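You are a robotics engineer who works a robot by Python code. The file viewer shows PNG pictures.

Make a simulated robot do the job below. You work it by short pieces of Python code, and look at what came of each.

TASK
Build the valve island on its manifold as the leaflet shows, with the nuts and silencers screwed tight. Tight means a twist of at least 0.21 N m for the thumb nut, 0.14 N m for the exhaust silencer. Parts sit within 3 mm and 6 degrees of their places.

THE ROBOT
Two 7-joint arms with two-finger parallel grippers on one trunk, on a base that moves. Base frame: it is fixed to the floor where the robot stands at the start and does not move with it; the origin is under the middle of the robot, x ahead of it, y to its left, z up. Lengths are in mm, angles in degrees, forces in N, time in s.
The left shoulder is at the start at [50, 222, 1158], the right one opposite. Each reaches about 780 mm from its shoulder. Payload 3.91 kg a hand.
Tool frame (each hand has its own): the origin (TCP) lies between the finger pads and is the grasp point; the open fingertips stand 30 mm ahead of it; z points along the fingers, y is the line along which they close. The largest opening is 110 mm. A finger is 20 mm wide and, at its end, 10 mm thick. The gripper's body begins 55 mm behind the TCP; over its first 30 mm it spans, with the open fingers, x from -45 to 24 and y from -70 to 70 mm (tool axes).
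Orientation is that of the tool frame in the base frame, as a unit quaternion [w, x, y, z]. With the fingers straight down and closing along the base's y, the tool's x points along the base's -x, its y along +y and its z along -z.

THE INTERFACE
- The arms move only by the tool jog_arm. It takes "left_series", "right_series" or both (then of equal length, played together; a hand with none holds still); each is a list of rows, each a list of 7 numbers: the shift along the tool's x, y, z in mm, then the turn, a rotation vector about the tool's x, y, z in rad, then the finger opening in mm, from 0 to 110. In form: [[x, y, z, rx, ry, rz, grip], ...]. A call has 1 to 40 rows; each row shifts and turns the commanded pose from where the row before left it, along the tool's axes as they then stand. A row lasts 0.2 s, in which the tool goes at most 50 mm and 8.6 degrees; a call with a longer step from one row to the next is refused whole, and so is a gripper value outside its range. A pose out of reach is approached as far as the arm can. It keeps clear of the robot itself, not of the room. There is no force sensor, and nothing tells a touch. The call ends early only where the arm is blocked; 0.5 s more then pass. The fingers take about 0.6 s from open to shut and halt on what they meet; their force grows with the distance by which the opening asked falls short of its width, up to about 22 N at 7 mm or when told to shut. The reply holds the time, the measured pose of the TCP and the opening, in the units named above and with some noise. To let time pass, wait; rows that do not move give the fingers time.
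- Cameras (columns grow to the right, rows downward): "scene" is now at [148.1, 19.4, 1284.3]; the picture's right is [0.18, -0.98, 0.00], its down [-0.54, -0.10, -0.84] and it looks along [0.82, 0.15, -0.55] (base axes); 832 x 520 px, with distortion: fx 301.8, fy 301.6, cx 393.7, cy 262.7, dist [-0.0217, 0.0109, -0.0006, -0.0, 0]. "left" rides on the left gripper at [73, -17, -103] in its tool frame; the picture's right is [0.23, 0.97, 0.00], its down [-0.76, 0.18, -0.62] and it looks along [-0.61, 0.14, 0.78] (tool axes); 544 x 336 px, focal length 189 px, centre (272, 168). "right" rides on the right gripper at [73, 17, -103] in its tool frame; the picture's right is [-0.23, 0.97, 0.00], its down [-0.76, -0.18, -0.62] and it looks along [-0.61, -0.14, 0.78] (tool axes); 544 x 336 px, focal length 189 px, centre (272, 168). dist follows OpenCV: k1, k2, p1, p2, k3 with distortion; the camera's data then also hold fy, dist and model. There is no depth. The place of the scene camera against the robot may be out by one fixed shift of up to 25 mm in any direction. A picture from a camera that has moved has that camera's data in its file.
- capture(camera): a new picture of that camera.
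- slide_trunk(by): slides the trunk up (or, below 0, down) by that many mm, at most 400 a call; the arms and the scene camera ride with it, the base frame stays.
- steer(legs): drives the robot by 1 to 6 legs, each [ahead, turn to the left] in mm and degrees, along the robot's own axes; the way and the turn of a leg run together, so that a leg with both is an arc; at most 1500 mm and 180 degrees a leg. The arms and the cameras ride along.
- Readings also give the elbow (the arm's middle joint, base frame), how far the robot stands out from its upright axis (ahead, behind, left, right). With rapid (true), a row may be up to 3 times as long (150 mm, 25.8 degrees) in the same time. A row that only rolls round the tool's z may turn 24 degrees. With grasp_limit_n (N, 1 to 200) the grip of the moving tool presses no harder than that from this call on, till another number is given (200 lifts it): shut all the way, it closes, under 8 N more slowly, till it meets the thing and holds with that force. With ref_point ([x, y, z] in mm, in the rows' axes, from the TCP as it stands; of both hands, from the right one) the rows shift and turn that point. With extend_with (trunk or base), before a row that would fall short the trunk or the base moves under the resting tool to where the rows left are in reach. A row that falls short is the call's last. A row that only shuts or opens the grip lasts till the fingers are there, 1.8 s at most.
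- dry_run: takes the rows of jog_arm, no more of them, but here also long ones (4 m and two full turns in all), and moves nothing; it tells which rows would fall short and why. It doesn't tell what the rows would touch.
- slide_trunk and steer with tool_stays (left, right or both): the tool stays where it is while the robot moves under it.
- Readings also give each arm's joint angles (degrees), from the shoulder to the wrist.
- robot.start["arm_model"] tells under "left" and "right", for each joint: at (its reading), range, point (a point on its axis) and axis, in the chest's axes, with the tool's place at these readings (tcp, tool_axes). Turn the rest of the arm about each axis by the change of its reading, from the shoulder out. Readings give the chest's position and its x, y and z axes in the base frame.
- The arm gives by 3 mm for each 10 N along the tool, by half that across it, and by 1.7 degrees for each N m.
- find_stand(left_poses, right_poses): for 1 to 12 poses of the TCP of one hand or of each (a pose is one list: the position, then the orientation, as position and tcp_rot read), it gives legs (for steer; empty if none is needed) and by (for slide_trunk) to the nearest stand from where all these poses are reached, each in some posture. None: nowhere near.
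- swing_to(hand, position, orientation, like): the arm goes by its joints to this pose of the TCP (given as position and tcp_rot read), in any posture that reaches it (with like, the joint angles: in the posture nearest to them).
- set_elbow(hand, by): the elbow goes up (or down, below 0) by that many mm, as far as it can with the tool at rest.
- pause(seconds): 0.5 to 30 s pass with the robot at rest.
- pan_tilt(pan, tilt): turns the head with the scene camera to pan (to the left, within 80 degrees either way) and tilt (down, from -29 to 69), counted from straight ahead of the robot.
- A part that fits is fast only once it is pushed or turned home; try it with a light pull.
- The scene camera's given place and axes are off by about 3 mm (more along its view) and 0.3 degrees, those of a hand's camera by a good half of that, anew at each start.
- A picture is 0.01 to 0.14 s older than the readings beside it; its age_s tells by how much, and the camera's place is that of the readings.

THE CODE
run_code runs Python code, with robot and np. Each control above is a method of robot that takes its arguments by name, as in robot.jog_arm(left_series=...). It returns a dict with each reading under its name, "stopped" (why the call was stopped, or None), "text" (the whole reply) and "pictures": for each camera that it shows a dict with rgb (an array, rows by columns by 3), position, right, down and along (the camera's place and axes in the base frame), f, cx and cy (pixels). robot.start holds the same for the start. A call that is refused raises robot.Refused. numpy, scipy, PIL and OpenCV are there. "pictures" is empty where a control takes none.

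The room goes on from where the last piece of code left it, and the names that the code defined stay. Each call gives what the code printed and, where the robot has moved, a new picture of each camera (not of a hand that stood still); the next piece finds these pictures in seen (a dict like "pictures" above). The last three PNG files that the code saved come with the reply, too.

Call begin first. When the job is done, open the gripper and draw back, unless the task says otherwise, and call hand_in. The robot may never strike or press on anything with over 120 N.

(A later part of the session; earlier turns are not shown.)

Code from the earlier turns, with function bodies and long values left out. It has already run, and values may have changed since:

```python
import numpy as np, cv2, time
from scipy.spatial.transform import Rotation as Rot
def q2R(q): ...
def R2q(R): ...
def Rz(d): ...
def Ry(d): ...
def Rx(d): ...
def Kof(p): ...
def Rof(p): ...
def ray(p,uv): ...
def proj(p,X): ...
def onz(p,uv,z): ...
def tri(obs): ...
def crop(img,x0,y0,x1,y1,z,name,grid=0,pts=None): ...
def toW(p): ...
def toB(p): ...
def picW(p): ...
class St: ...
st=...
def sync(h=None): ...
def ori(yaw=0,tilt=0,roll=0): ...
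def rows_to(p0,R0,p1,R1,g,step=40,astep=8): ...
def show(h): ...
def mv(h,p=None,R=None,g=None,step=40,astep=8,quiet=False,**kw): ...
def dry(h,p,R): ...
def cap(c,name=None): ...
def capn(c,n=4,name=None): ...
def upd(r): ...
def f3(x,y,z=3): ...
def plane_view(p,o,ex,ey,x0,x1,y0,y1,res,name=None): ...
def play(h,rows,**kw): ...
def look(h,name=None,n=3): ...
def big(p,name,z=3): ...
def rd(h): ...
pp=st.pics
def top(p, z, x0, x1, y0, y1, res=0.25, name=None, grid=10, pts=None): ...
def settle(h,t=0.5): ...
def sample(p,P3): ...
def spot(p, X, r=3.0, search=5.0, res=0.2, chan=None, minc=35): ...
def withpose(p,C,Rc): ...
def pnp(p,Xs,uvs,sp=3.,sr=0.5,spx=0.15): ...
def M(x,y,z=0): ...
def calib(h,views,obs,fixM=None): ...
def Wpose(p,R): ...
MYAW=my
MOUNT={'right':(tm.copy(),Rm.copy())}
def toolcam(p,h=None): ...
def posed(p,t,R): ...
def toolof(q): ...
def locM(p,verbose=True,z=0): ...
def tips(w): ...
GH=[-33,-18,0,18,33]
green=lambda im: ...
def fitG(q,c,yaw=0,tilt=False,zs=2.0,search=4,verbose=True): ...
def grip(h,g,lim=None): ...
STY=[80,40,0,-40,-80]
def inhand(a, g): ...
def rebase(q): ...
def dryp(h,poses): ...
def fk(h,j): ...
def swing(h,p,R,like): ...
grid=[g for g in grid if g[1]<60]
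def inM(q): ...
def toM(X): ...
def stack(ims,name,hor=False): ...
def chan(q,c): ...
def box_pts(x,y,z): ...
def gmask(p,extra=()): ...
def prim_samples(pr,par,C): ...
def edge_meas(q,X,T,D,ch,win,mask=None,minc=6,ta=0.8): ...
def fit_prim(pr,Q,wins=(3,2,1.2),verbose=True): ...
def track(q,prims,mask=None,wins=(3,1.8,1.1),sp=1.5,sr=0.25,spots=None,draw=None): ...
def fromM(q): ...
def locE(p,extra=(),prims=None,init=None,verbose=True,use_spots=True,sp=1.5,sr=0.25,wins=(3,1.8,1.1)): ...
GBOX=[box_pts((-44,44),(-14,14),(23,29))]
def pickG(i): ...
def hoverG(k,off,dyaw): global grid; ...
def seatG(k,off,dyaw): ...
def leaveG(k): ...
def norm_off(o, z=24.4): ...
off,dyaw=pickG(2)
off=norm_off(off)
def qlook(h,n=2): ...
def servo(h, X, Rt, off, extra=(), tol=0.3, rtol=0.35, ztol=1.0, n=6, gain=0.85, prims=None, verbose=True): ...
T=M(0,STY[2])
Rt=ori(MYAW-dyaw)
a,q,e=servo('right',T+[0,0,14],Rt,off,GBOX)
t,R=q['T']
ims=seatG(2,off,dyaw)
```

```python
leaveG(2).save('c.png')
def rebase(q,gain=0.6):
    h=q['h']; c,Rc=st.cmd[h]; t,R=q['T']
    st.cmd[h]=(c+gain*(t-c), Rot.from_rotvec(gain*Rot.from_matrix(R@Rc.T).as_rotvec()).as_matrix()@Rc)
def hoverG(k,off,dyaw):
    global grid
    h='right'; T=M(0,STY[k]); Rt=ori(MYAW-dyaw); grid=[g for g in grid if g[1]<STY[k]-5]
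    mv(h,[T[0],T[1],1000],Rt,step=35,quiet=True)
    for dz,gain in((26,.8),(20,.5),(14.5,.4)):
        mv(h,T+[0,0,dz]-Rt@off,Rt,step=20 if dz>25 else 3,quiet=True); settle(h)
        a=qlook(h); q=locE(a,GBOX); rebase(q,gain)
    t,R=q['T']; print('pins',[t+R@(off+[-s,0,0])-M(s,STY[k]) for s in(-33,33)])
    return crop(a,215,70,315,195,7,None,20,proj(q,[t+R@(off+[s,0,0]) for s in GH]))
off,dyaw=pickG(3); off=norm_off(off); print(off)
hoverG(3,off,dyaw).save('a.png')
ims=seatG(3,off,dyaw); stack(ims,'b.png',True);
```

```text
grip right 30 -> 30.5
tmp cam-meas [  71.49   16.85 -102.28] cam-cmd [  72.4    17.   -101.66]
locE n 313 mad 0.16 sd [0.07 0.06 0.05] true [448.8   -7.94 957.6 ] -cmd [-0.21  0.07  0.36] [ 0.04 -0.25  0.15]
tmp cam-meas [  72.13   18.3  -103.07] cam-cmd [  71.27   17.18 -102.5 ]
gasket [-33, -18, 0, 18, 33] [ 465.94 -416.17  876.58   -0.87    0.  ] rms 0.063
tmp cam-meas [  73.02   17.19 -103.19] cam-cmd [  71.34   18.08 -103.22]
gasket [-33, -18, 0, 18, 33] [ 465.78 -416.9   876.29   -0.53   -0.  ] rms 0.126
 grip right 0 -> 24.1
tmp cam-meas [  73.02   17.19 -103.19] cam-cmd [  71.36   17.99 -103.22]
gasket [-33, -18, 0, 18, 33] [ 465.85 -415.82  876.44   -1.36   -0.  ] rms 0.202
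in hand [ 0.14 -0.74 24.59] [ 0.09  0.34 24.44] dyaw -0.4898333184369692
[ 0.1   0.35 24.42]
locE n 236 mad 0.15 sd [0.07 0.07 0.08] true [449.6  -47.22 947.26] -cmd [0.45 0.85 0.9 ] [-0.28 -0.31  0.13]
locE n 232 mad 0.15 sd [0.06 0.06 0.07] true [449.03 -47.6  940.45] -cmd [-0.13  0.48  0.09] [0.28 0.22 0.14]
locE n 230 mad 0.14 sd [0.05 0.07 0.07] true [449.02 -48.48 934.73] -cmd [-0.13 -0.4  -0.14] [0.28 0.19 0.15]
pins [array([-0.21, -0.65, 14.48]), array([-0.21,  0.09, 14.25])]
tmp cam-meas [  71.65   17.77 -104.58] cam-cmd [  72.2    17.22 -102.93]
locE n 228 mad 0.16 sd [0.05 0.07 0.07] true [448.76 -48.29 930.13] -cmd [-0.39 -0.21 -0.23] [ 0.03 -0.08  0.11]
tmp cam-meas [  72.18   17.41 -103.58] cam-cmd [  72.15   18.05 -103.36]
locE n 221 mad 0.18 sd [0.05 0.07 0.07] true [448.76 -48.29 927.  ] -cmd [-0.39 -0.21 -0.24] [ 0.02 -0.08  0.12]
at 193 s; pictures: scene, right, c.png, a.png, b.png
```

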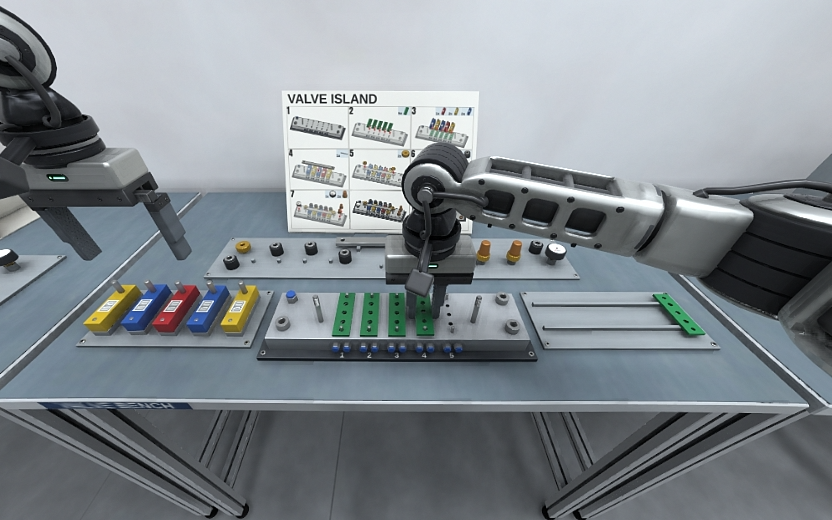

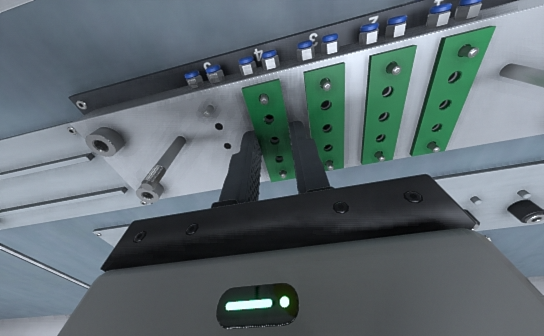

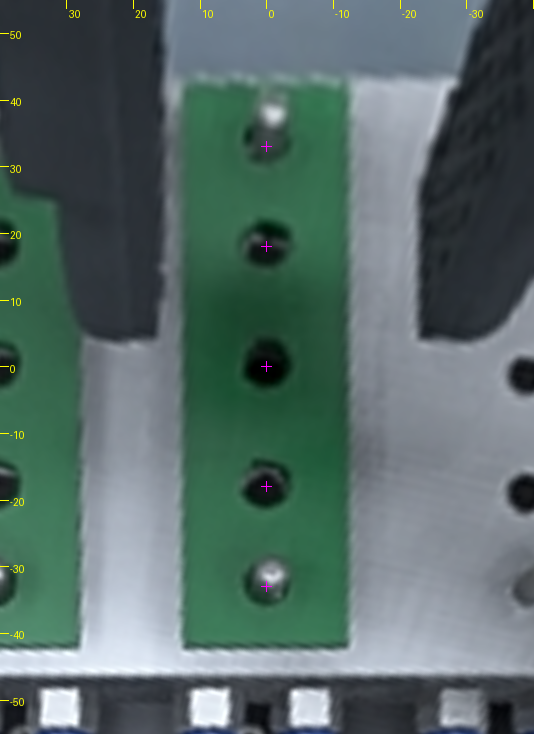

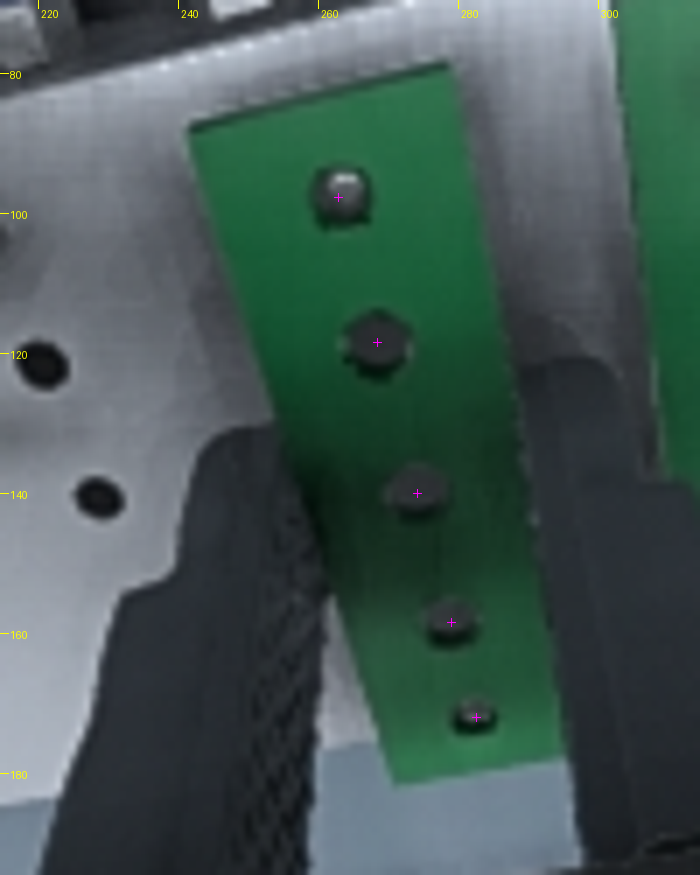

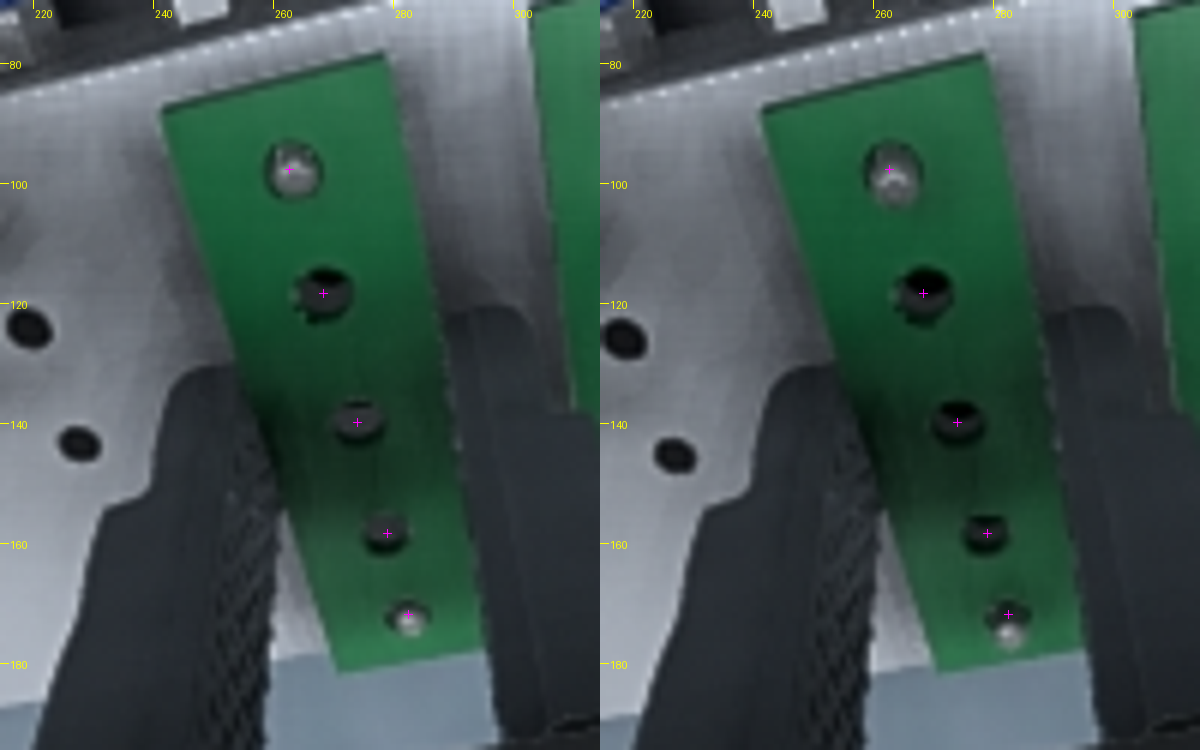

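```python
leaveG(3).save('c.png')
off,dyaw=pickG(4); off=norm_off(off); dyaw=0.5*(dyaw-0.2); print(off)
hoverG(4,off,dyaw).save('a.png')
ims=seatG(4,off,dyaw); stack(ims,'b.png',True);
```

```text
grip right 30 -> 29.8
tmp cam-meas [  71.86   16.38 -104.98] cam-cmd [  73.07   16.76 -103.46]
locE n 257 mad 0.13 sd [0.08 0.08 0.09] true [447.8  -48.1  956.84] -cmd [-1.35 -0.02 -0.41] [ 0.02 -0.09  0.12]
tmp cam-meas [  71.59   17.34 -103.89] cam-cmd [  73.06   18.8  -103.1 ]
gasket [-33, -18, 0, 18, 33] [ 466.88 -469.07  876.77   -0.48   -0.  ] rms 0.128
tmp cam-meas [  70.41   16.5  -102.92] cam-cmd [  71.75   18.75 -103.33]
gasket [-33, -18, 0, 18, 33] [ 467.51 -468.28  876.31   -0.25   -0.  ] rms 0.102
 grip right 0 -> 24.3
tmp cam-meas [  72.26   16.9  -104.09] cam-cmd [  73.81   18.84 -104.43]
gasket [-33, -18, 0, 18, 33] [ 467.43 -468.79  876.31   -0.73   -0.  ] rms 0.211
in hand [-0.63  0.79 24.77] [-0.55  0.28 24.76] dyaw -0.2544708242732825
[-0.44  0.3  24.58]
locE n 202 mad 0.10 sd [0.13 0.11 0.12] true [446.73 -87.15 946.96] -cmd [-1.48  0.88  0.44] [ 0.04 -0.25 -0.03]
locE n 199 mad 0.12 sd [0.12 0.11 0.11] true [448.15 -87.06 940.25] -cmd [-0.06  0.97 -0.28] [ 0.08 -0.25  0.  ]
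locE n 196 mad 0.13 sd [0.11 0.1  0.11] true [448.11 -88.1  934.96] -cmd [-0.1  -0.07 -0.07] [ 0.06 -0.26 -0.01]
pins [array([ 0.01, -0.17, 14.28]), array([ 0.01,  0.08, 14.58])]
tmp cam-meas [  70.45   18.15 -102.76] cam-cmd [  70.72   18.19 -102.27]
locE n 185 mad 0.14 sd [0.1  0.1  0.11] true [448.34 -88.02 930.26] -cmd [ 0.12  0.01 -0.26] [ 0.06  0.22 -0.02]
tmp cam-meas [  72.64   16.71 -102.85] cam-cmd [  71.23   17.19 -102.36]
locE n 182 mad 0.12 sd [0.09 0.1  0.1 ] true [448.34 -88.02 927.2 ] -cmd [ 0.13  0.02 -0.04] [ 0.07  0.24 -0.02]
at 216 s; pictures: scene, right, c.png, a.png, b.png
```

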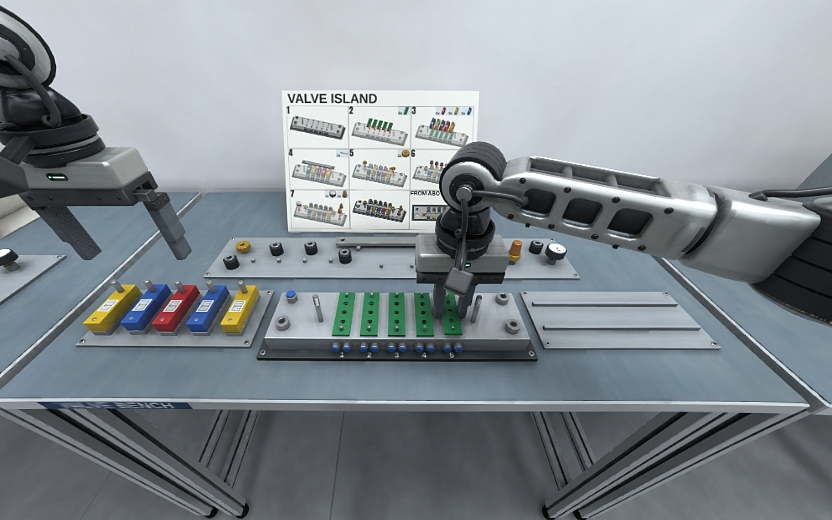

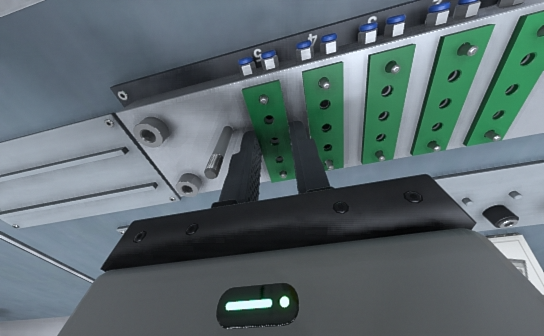

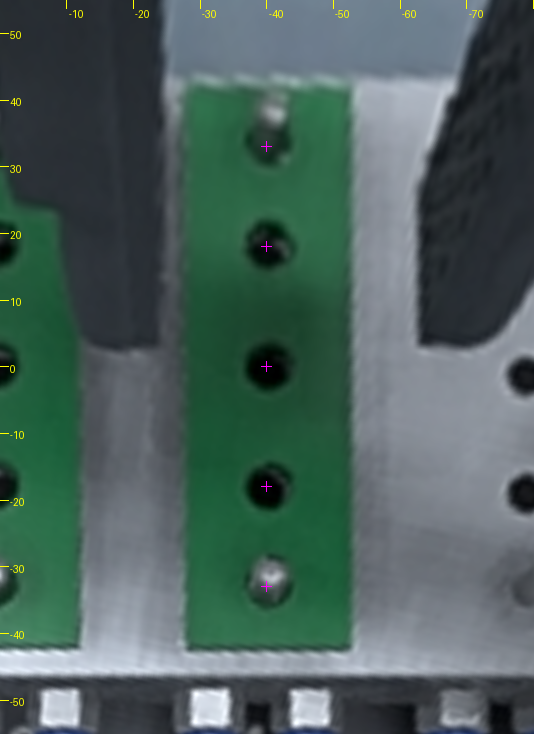

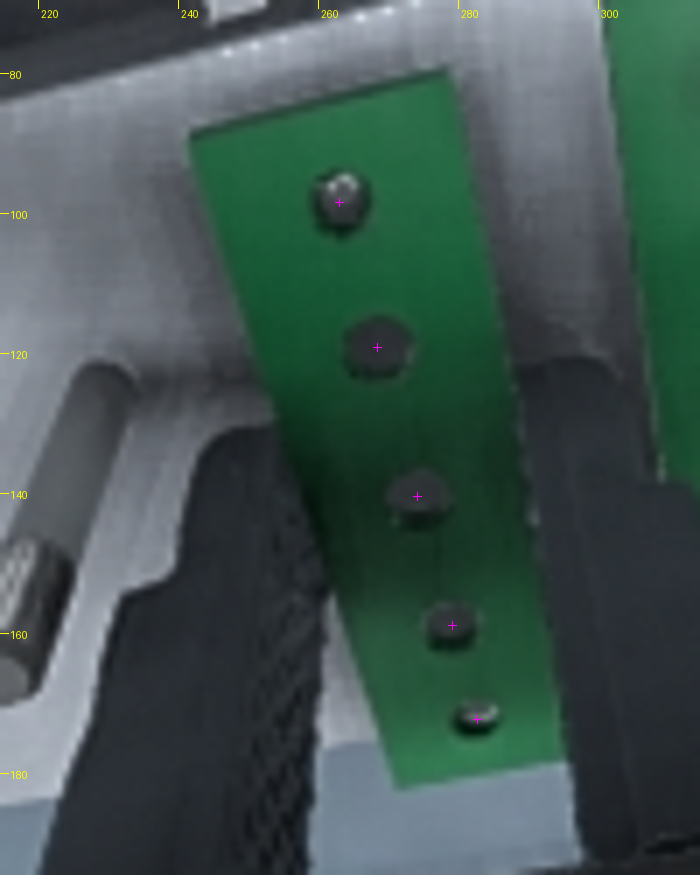

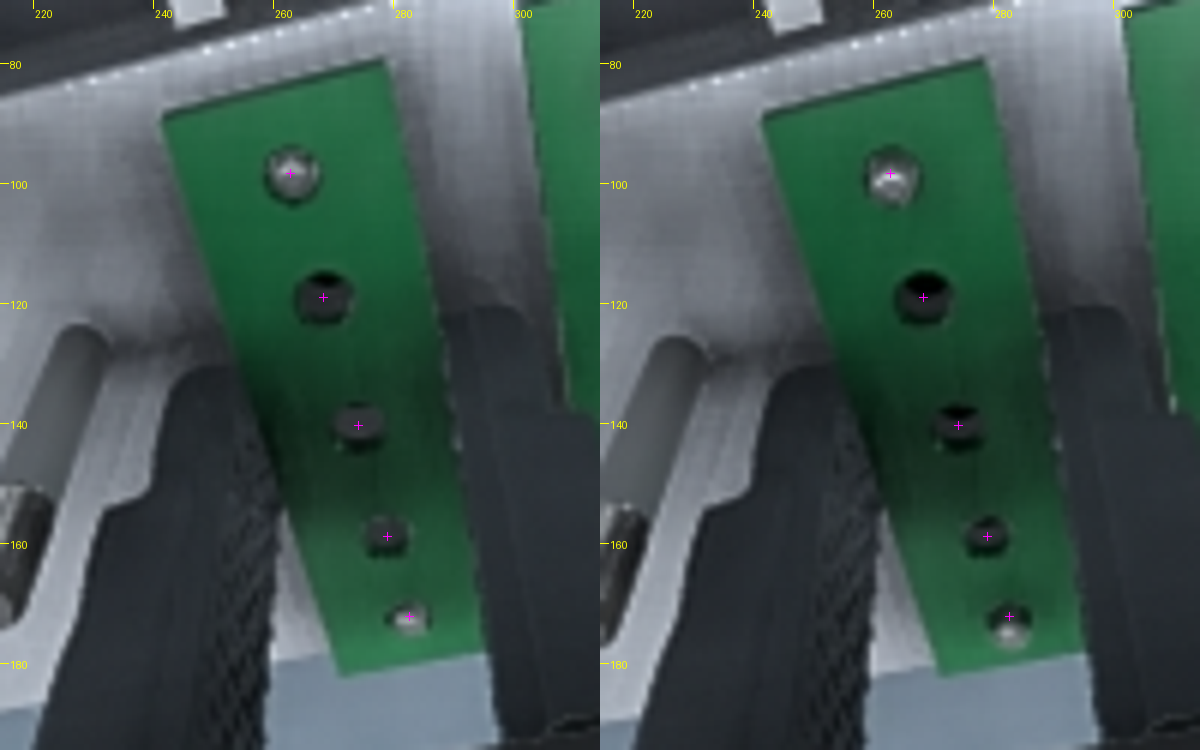

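```python
h='right'; grip(h,29); settle(h)
mv(h,st.cmd[h][0]+[0,0,30],step=10,quiet=True)
mv(h,st.cmd[h][0]*[1,1,0]+[0,0,1000],step=25,quiet=True)
mv(h,[460,-20,1000],ori(),g=110,step=25,quiet=True); settle(h)
a=look(h,'gall'); q=locE(a); rebase(q)
top(inM(q),3,-65,65,-200,200,0.27,'a.png',pts=[(s,y) for s in GH for y in STY])
mv(h,[450,-330,1020],ori(),step=35,quiet=True)
mv('left',[465,290,985],ori(),step=25); settle('left'); a=look('left','v2')
mv('left',[490,370,985],ori(),step=25); settle('left'); a=look('left','v3')
big(pp['v2'],'b.png'); big(pp['v3'],'c.png')
```

```text
grip right 29 -> 29.0
gall cam-meas [  72.8    17.84 -102.33] cam-cmd [  71.21   17.94 -102.4 ]
locE n 303 mad 0.17 sd [0.14 0.23 0.07] true [461.11 -19.76 999.63] -cmd [ 1.11  0.24 -0.37] [-0.32  0.24 -0.09]
left pos [465.33 288.66 986.  ] err [ 0.33 -1.34  1.  ] rerr [-0.1   0.13  0.02] w 110.0 j [  98.    55.3  -97.5   95.2  -85.5   88.7 -140.4] t 223.7
v2 cam-meas [  71.78  -15.37 -102.6 ] cam-cmd [  71.42  -16.1  -104.  ]
left pos [488.05 370.5  984.8 ] err [-1.95  0.5  -0.2 ] rerr [-0.32  0.16  0.02] w 110.0 j [  96.9   58.7  -96.6   82.5  -86.2   89.7 -156.4] t 225.4
v3 cam-meas [  71.57  -15.35 -101.76] cam-cmd [  71.48  -14.85 -103.7 ]
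at 226 s; pictures: scene, right, left, a.png, b.png, c.png
```

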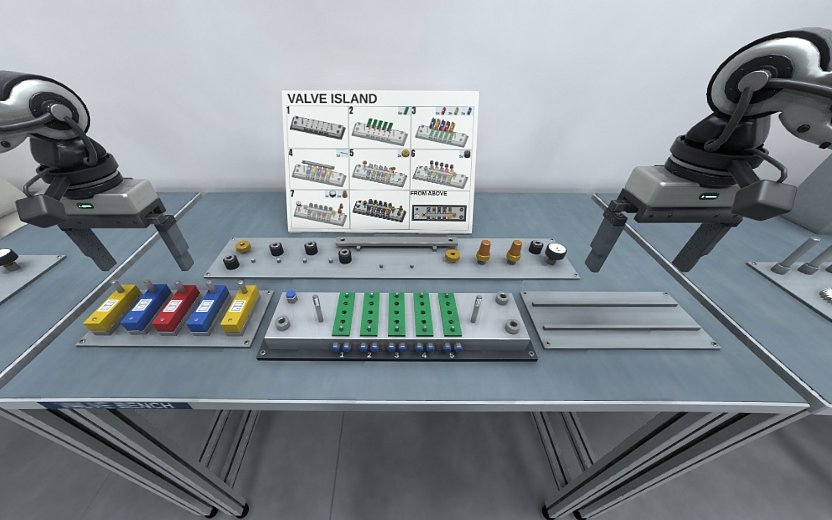

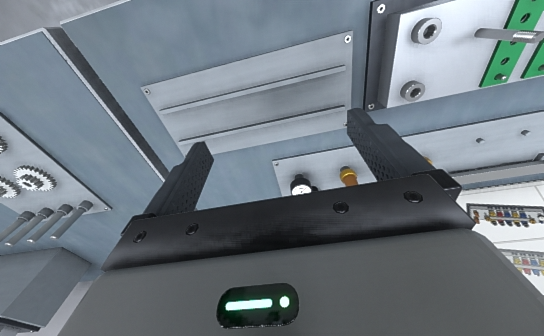

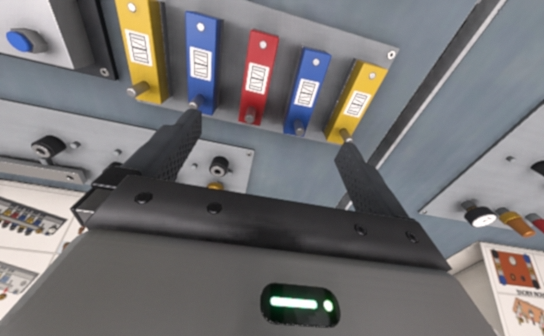

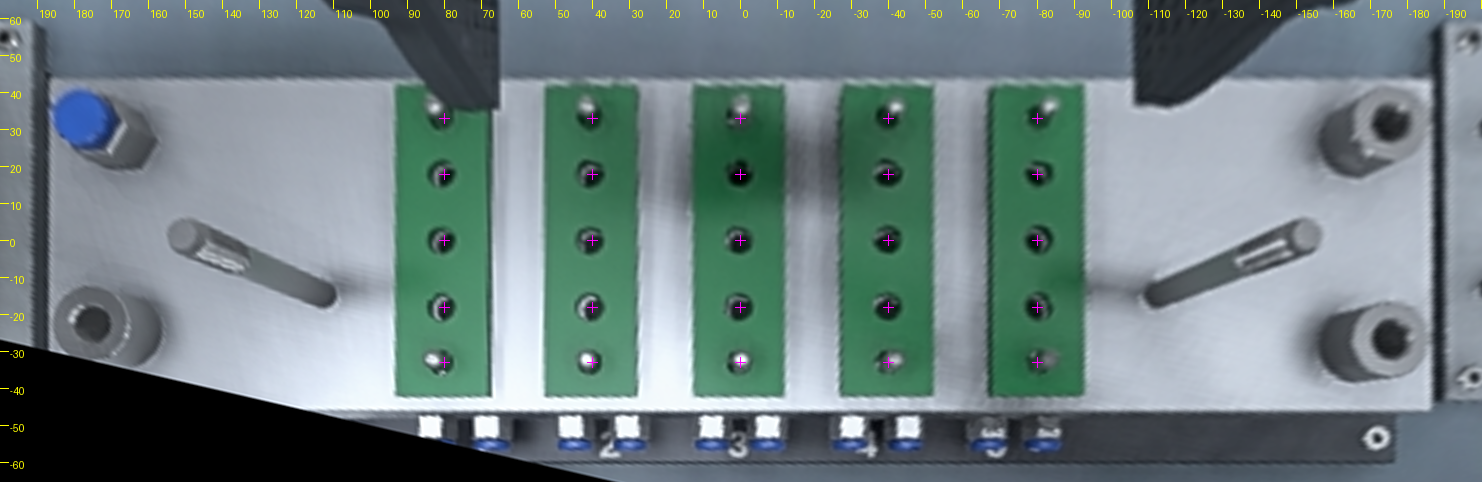

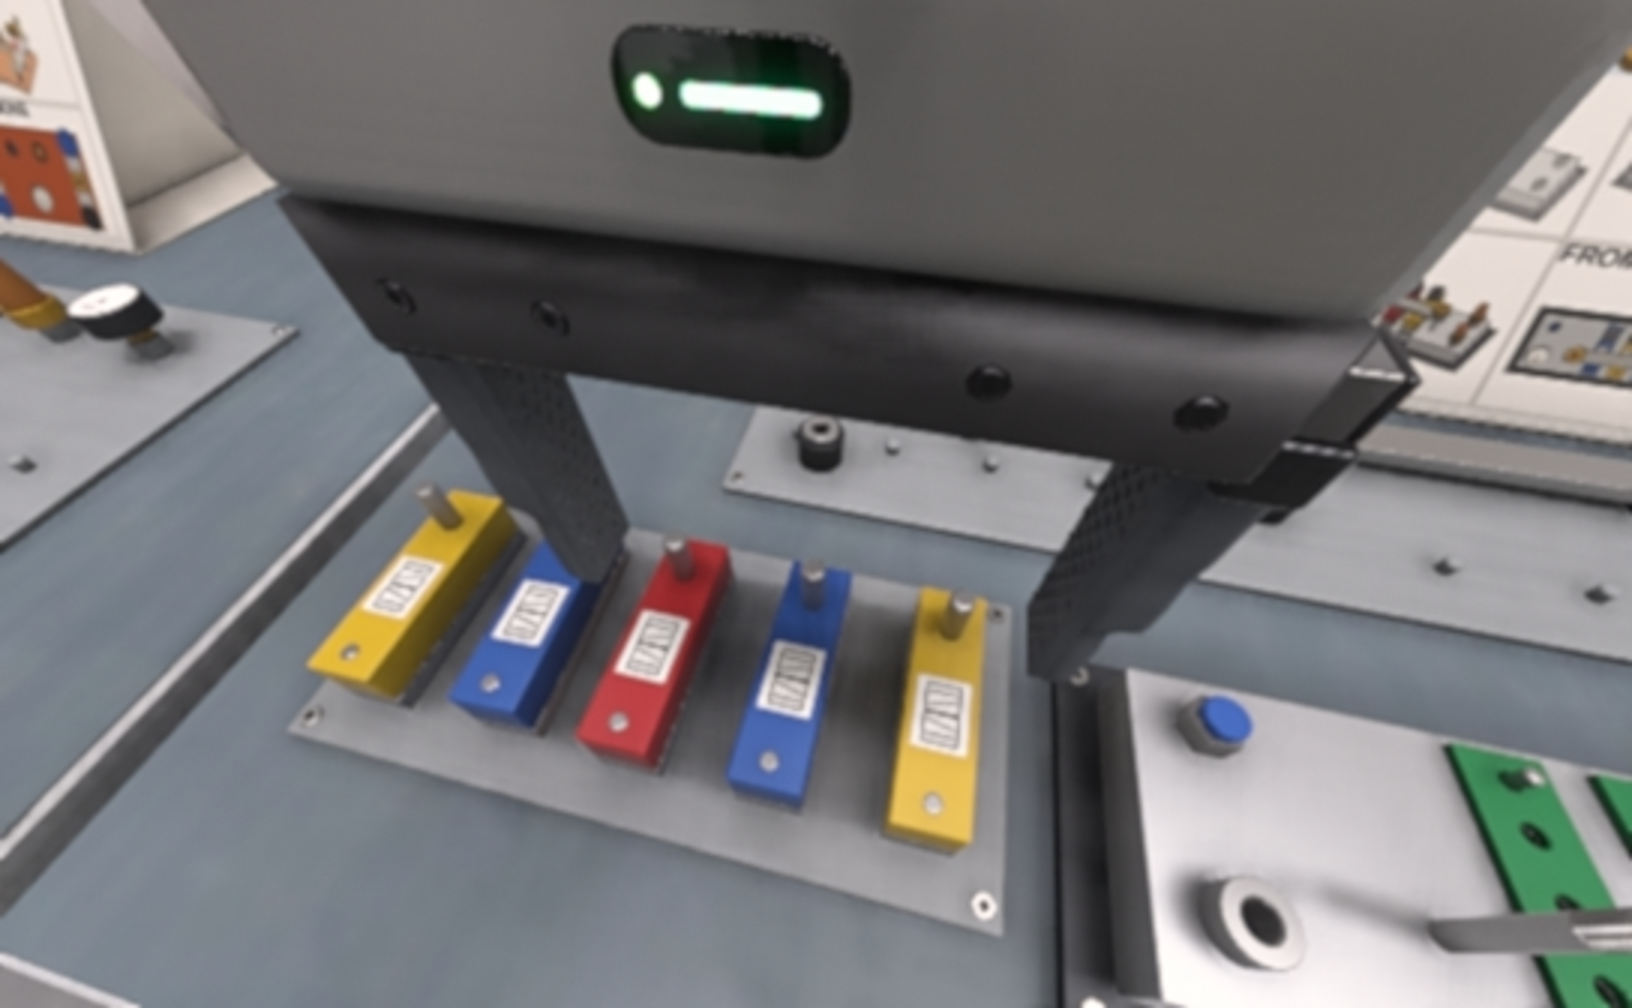

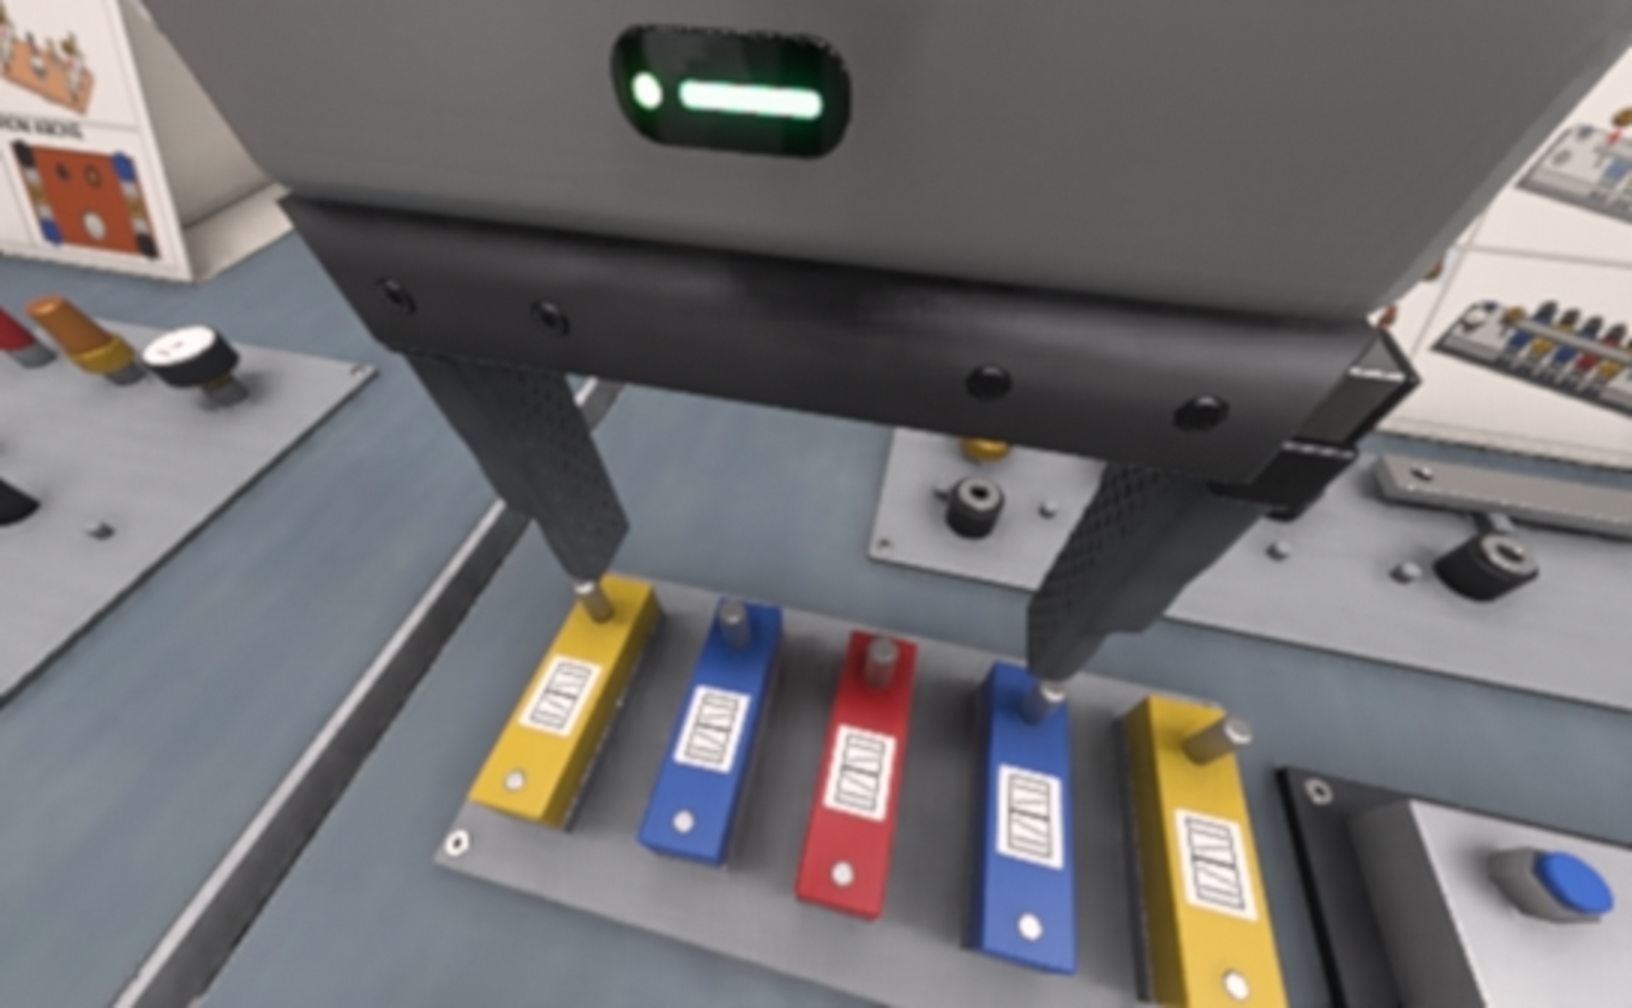

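```python
A=posed(pp['v2'],*pp['v2']['cmd']); B=posed(pp['v3'],*pp['v3']['cmd'])
for n,a,b in [('scrY',(933,803),(1236,985)),('scrB',(769,762),(1029,926)),('scrR',(618,722),(842,873)),('scrB2',(490,683),(683,821)),('scrY2',(349,652),(514,779)),('stemR',(675,547),(882,650)),('plate',(311,715),(457,843)),('cap',(1226,718),(1573,881))]:
    print(n,*tri([(A,f3(*a)),(B,f3(*b))]))
stack([top(A,897,410,530,215,480,0.18,True),top(B,897,410,530,215,480,0.18,True)],'a.png');
```

```text
scrY [435.77 245.1  896.23] [0.08 0.09]
scrB [436.23 296.85 895.66] [0.32 0.39]
scrR [436.76 348.68 896.46] [0.23 0.27]
scrB2 [439.04 397.39 896.37] [0.16 0.18]
scrY2 [438.05 452.87 896.3 ] [0.33 0.37]
stemR [496.52 348.33 914.56] [0.91 1.04]
plate [419.43 475.51 867.88] [0.03 0.03]
cap [477.03 160.49 908.64] [0. 0.]
at 226 s; pictures: a.png
```

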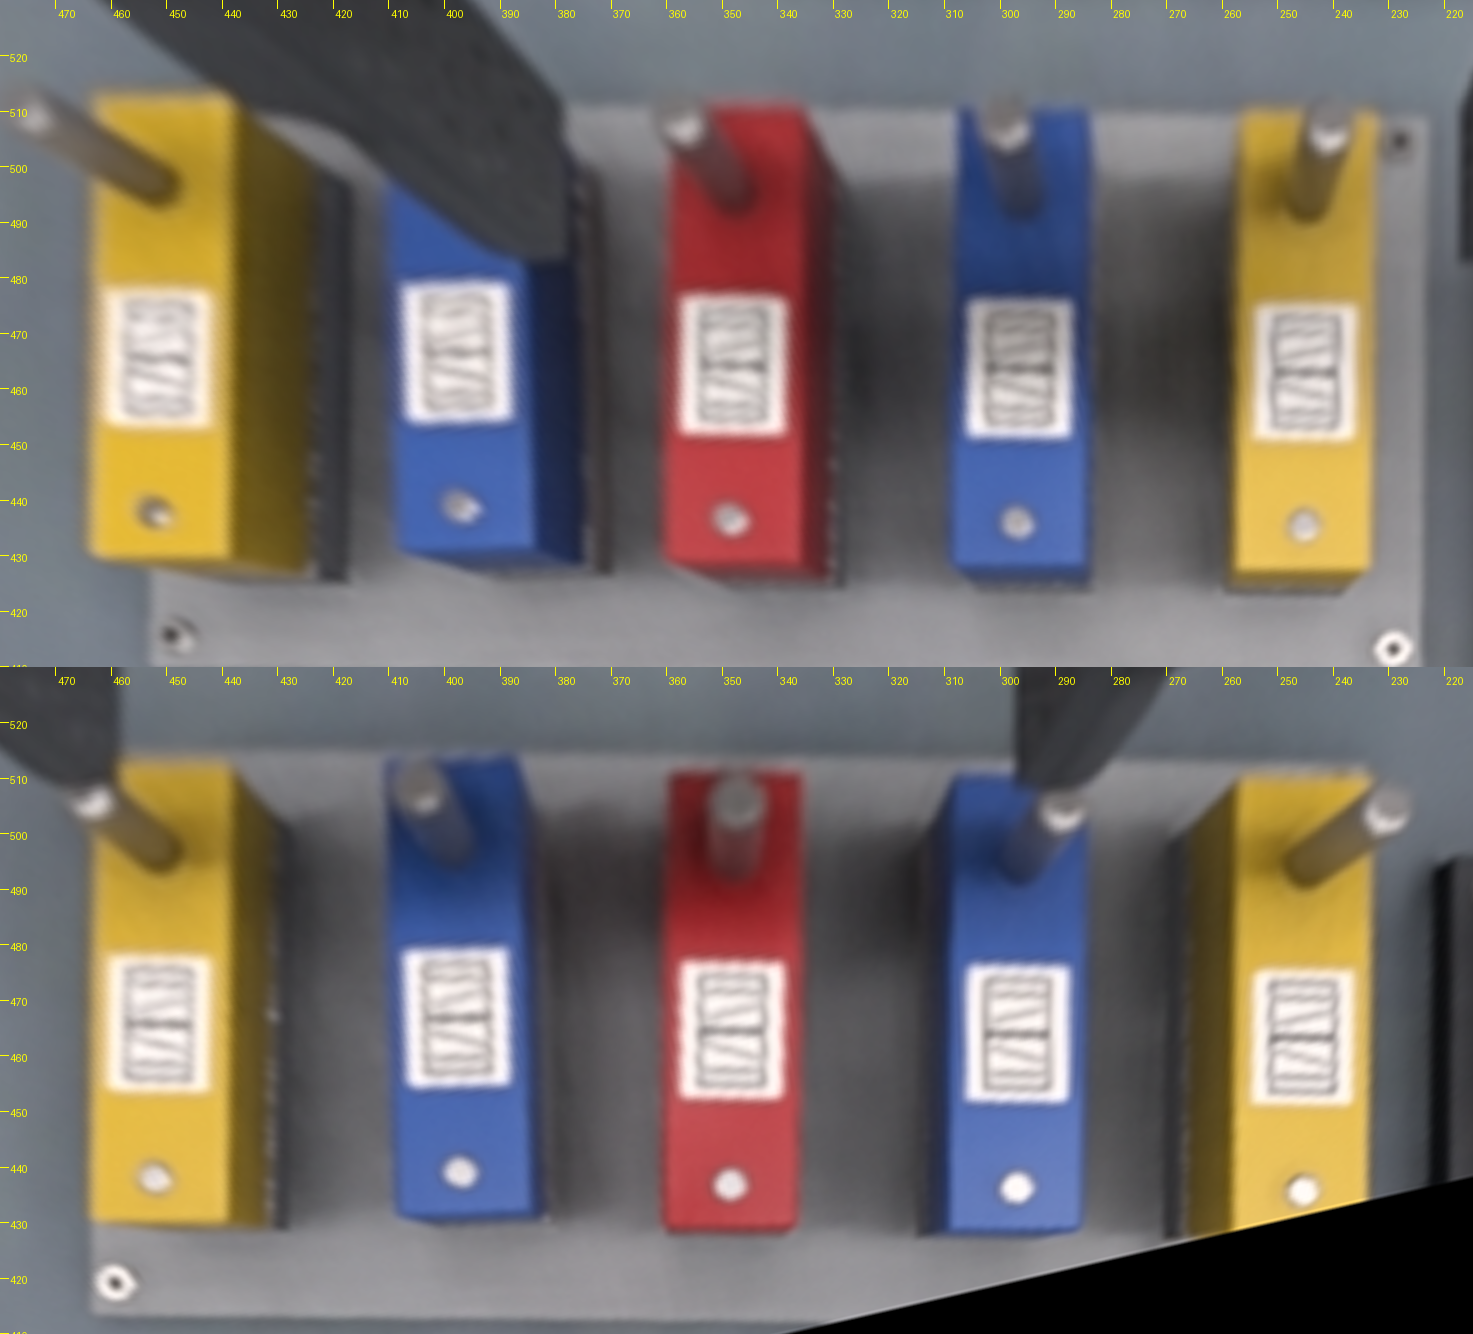

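```python
def inF(q,o,R): return withpose(q,R.T@(np.array(q['position'])-o),Rof(q)@R)
VP=[dict(name='vfront',k='ly',p=[-42,0],a=-9,b=9,s=1,d=2,sg=[1,.01],minc=2,vis=lambda C:C[0]>-42),
    dict(name='vback',k='ly',p=[42,0],a=-11,b=11,s=-1,d=2,sg=[1,.01],ch='sat',vis=lambda C:C[0]<42),
    dict(name='vsL',k='lx',p=[12.5,0],a=-39,b=39,s=-1,d=3,sg=[1,.01],ch='sat',vis=lambda C:C[1]<12.5),
    dict(name='vsR',k='lx',p=[-12.5,0],a=-39,b=39,s=1,d=3,sg=[1,.01],ch='sat',vis=lambda C:C[1]>-12.5),
    dict(name='lf',k='ly',p=[-17.7,0.1],a=-7.5,b=7.5,s=-1,d=1.5,sg=[1,.01],ch='sat'),
    dict(name='lb',k='ly',p=[7,0.1],a=-7.5,b=7.5,s=1,d=1.5,sg=[1,.01],ch='sat'),
    dict(name='ll',k='lx',p=[9.4,0.1],a=-15.5,b=5,s=1,d=2,sg=[1,.01],ch='sat'),
    dict(name='lr',k='lx',p=[-9.4,0.1],a=-15.5,b=5,s=-1,d=2,sg=[1,.01],ch='sat'),
    dict(name='scr',k='circ',p=[-33,0,0.3,3],s=1,n=12,ch='sat',sg=[1,1,.01,1]),
    dict(name='stem',k='cyl',p=[26,0,4],a=2,b=8,d=2,s=1,ch='sat'),
    ]
def trackF(q,o,R,prims,mask=None,sp=2.,sr=1.0,wins=(3,1.8,1.1)):
    # pose (o,R) of a part in the frame that q is posed in
    m=inF(q,o,R); m['_ch']={}; m2=track(m,prims,mask,sp=sp,sr=sr,wins=wins)
    Rn=Rof(q).T@Rof(m2); on=np.array(q['position'])-Rn@m2['position']
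    return on,Rn,m2
def trackL(q,o,yaw,prims,mask=None,sz=1.0,wins=(3,1.8,1.1),syaw=2.,stilt=0.2,sxy=3.):
    # a nearly level part: parameters about its own origin
    o=np.array(o,float); x=np.zeros(6); q.setdefault('_ch',{}); R0=Rz(yaw) if np.isscalar(yaw) else yaw
    Rx_=lambda x: R0@Rot.from_rotvec(np.radians(x[3:])).as_matrix()
    mk=lambda x: inF(q,o+x[:3],Rx_(x))
    Pm=np.diag(1/np.array([sxy,sxy,sz,stilt,stilt,syaw])**2)
    for win in wins:
        qq=mk(x); XX=[];UV=[];N=[];Wt=[];nm=[]
        for pr in prims:
            if 'vis' in pr and not pr['vis'](qq['position']): continue
            X,T,D=prim_samples(pr,pr['p'],qq['position']); ok,uv,n,pk=edge_meas(qq,X,T,D,pr.get('ch','g'),win,mask,pr.get('minc',6))
            if ok.sum()<2: continue
            XX.append(X[ok]);UV.append(uv[ok]);N.append(n[ok]); nm+=[pr.get('name')]*ok.sum(); Wt.append(np.full(ok.sum(),min(1,10/ok.sum())*pr.get('w',1)))
        XX=np.vstack(XX);UV=np.vstack(UV);N=np.vstack(N);Wt=np.concatenate(Wt)
        res=lambda x:((proj(mk(x),XX)-UV)*N).sum(1)
        for it in range(6):
            r=res(x); J=np.stack([(res(x+1e-3*e)-r)/1e-3 for e in np.eye(6)],1)
            c=max(0.25,win/2/(1+it)); w=Wt/(1+(r/c)**2)/0.25**2
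            A=J.T@(w[:,None]*J)+Pm; x=x-np.linalg.solve(A,J.T@(w*r)+Pm@x)
    r=res(x); m=mk(x); m['n']=len(r); m['rms']=1.48*np.median(abs(r)); m['sd']=np.sqrt(np.diag(np.linalg.inv(A))); m['res']=(np.array(nm),r,UV); m['mask']=mask
    return o+x[:3],Rx_(x),m
def rv(R): return np.degrees(Rot.from_matrix(R).as_rotvec())
VAL={'Y1':[468.7,245,896],'B1':[469.2,296.5,896],'R':[469.7,348,896],'B2':[472,398,896],'Y2':[471.5,451.5,896]}; VYAW={'Y1':-0.5,'B1':-0.7,'R':-0.7,'B2':1.5,'Y2':-0.6}
mv('left',[472,296.5,965],ori(),g=38,step=25); settle('left'); a=look('left','v4')
QV=[]
for v in('v2','v3','v4'):
    q=posed(pp[v],*pp[v]['cmd']); mk_=gmask(pp[v])
    for k in VAL:
        o,R,m=trackL(q,VAL[k],VYAW[k],VP,mk_,sz=0.5); print(v,k,o,rv(R),m['n'],'%.2f'%m['rms']); QV.append(m)
import copy
VP2=copy.deepcopy(VP)
for pr in VP2: fit_prim(pr,QV,wins=(1.5,1.1))
```

```text
left pos [473.15 297.15 964.8 ] err [ 1.15  0.65 -0.2 ] rerr [-0.11  0.02  0.02] w 37.5 j [  95.1   55.   -97.7   93.2  -87.4   86.2 -142.1] t 227.0
v4 cam-meas [  71.63  -15.87 -103.66] cam-cmd [  70.34  -15.66 -103.8 ]
v2 Y1 [468.9  244.96 895.53] [ 0.08  0.02 -0.57] 101 0.26
v2 B1 [469.1  296.51 895.97] [ 0.01  0.1  -0.94] 99 0.25
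v2 R [469.7  348.16 896.04] [-0.06 -0.08 -0.93] 99 0.20
v2 B2 [471.81 398.14 896.3 ] [ 0.08 -0.03  1.54] 68 0.25
v2 Y2 [471.15 452.38 895.8 ] [-0.13 -0.02 -1.13] 90 0.42
v3 Y1 [469.27 244.46 894.91] [ 0.23  0.07 -0.48] 93 0.22
v3 B1 [469.45 296.81 896.54] [-0.   -0.04 -0.31] 86 0.18
v3 R [470.16 348.15 895.99] [ 0.03 -0.05 -0.86] 126 0.31
v3 B2 [472.23 397.96 896.15] [0.05 0.04 1.21] 98 0.22
v3 Y2 [471.42 451.96 895.92] [-0.13 -0.01 -0.86] 89 0.25
v4 Y1 [469.07 244.38 895.63] [ 0.13 -0.04 -0.81] 89 0.24
v4 B1 [469.17 296.01 896.17] [ 0.    0.07 -0.82] 98 0.30
v4 R [469.81 347.66 896.24] [-0.01 -0.08 -1.15] 71 0.21
v4 B2 [471.89 397.47 896.61] [ 0.1  -0.04  1.21] 88 0.28
v4 Y2 [471.17 451.8  896.11] [-0.17 -0.08 -0.84] 101 0.37
vfront not seen
vback [41.93  0.  ] n 88 views 11 mad 0.148
vsL [12.29 -0.  ] n 268 views 11 mad 0.387
vsR [-12.36  -0.  ] n 126 views 5 mad 0.185
lf [-17.75   0.1 ] n 165 views 15 mad 0.075
lb [6.35 3.16] n 154 views 15 mad 0.240
ll [9.33 0.1 ] n 165 views 15 mad 0.254
lr [-9.37  0.09] n 163 views 15 mad 0.155
scr [-33.12  -0.04   0.65   2.91] n 176 views 15 mad 0.171
stem [25.55 -0.06  4.32] n 93 views 13 mad 0.148
at 228 s; pictures: scene, left
```

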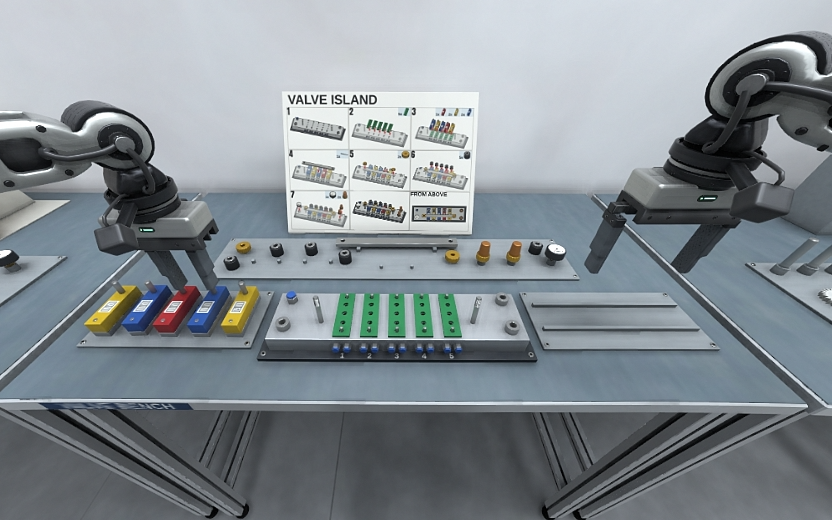

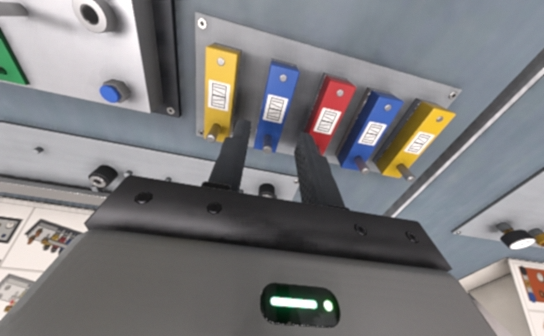

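```python
def fit_prim(pr,Q,wins=(3,2,1.2),verbose=True):
    par=np.array(pr['p'],float); p0=par.copy(); sg=np.array(pr.get('sg',[3.]*len(par)),float)
    for win in wins:
        ms=[]
        for q in Q:
            if 'vis' in pr and not pr['vis'](q['position']): continue
            X,T,D=prim_samples(pr,par,q['position']); ok,uv,n,pk=edge_meas(q,X,T,D,pr.get('ch','g'),win,q.get('mask'),pr.get('minc',6))
            if ok.sum()>=2: ms.append((q,ok,uv,n))
        if not ms: print(pr.get('name'),'not seen'); return par
        f=lambda x: np.concatenate([((np.atleast_2d(proj(q,prim_samples(pr,x,q['position'])[0]))-uv)*n).sum(1)[ok] for q,ok,uv,n in ms])
        for it in range(8):
            r=f(par); J=np.stack([(f(par+1e-3*e)-r)/1e-3 for e in np.eye(len(par))],1); c=max(0.25,win/2/(1+it)); w=1/(1+(r/c)**2)/0.3**2
            Pm=np.diag(1/sg**2); par=par-np.linalg.solve(J.T@(w[:,None]*J)+Pm,J.T@(w*r)+Pm@(par-p0))
    r=f(par)
    if verbose: print(pr.get('name'),par,'n',len(r),'views',len(ms),'mad %.3f'%(1.48*np.median(abs(r))))
    pr['p']=par; pr['mad']=1.48*np.median(abs(r)); return par
VP[0].pop('vis'); VP[0]['w']=0.5
for pr in VP:
    if pr['k'] in('lx','ly'): pr['sg']=[1,.001]
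for it in range(2):
    QV=[]
    for v in('v2','v3','v4'):
        q=posed(pp[v],*pp[v]['cmd']); mk_=gmask(pp[v])
        for k in ('Y1','B1','R','B2'):
            o,R,m=trackL(q,VAL[k],VYAW[k],VP,mk_,sz=0.3); QV.append(m)
    for pr in VP: fit_prim(pr,QV,wins=(1.5,1.1),verbose=it==1)
def overlay(m,prims):
    return np.vstack([np.atleast_2d(proj(m,prim_samples(pr,pr['p'],m['position'])[0])) for pr in prims])
stack([top(QV[i],0,-50,50,-25,25,0.1,True,pts=[(-42,-12.5),(-42,12.5),(42,12.5),(42,-12.5),(-33,0),(26,0)]) for i in(9,6,5)],'a.png',True);
```

```text
vfront [-40.43  -0.  ] n 110 views 11 mad 0.262
vback [41.83  0.  ] n 70 views 9 mad 0.162
vsL [12.36 -0.  ] n 194 views 8 mad 0.377
vsR [-12.36  -0.  ] n 126 views 5 mad 0.201
lf [-17.76   0.1 ] n 132 views 12 mad 0.166
lb [7.57 0.1 ] n 122 views 12 mad 0.209
ll [9.36 0.1 ] n 132 views 12 mad 0.192
lr [-9.41  0.1 ] n 130 views 12 mad 0.224
scr [-33.06   0.01   0.3    2.91] n 140 views 12 mad 0.166
stem [25.48 -0.04  4.36] n 71 views 10 mad 0.136
at 228 s; pictures: a.png
```

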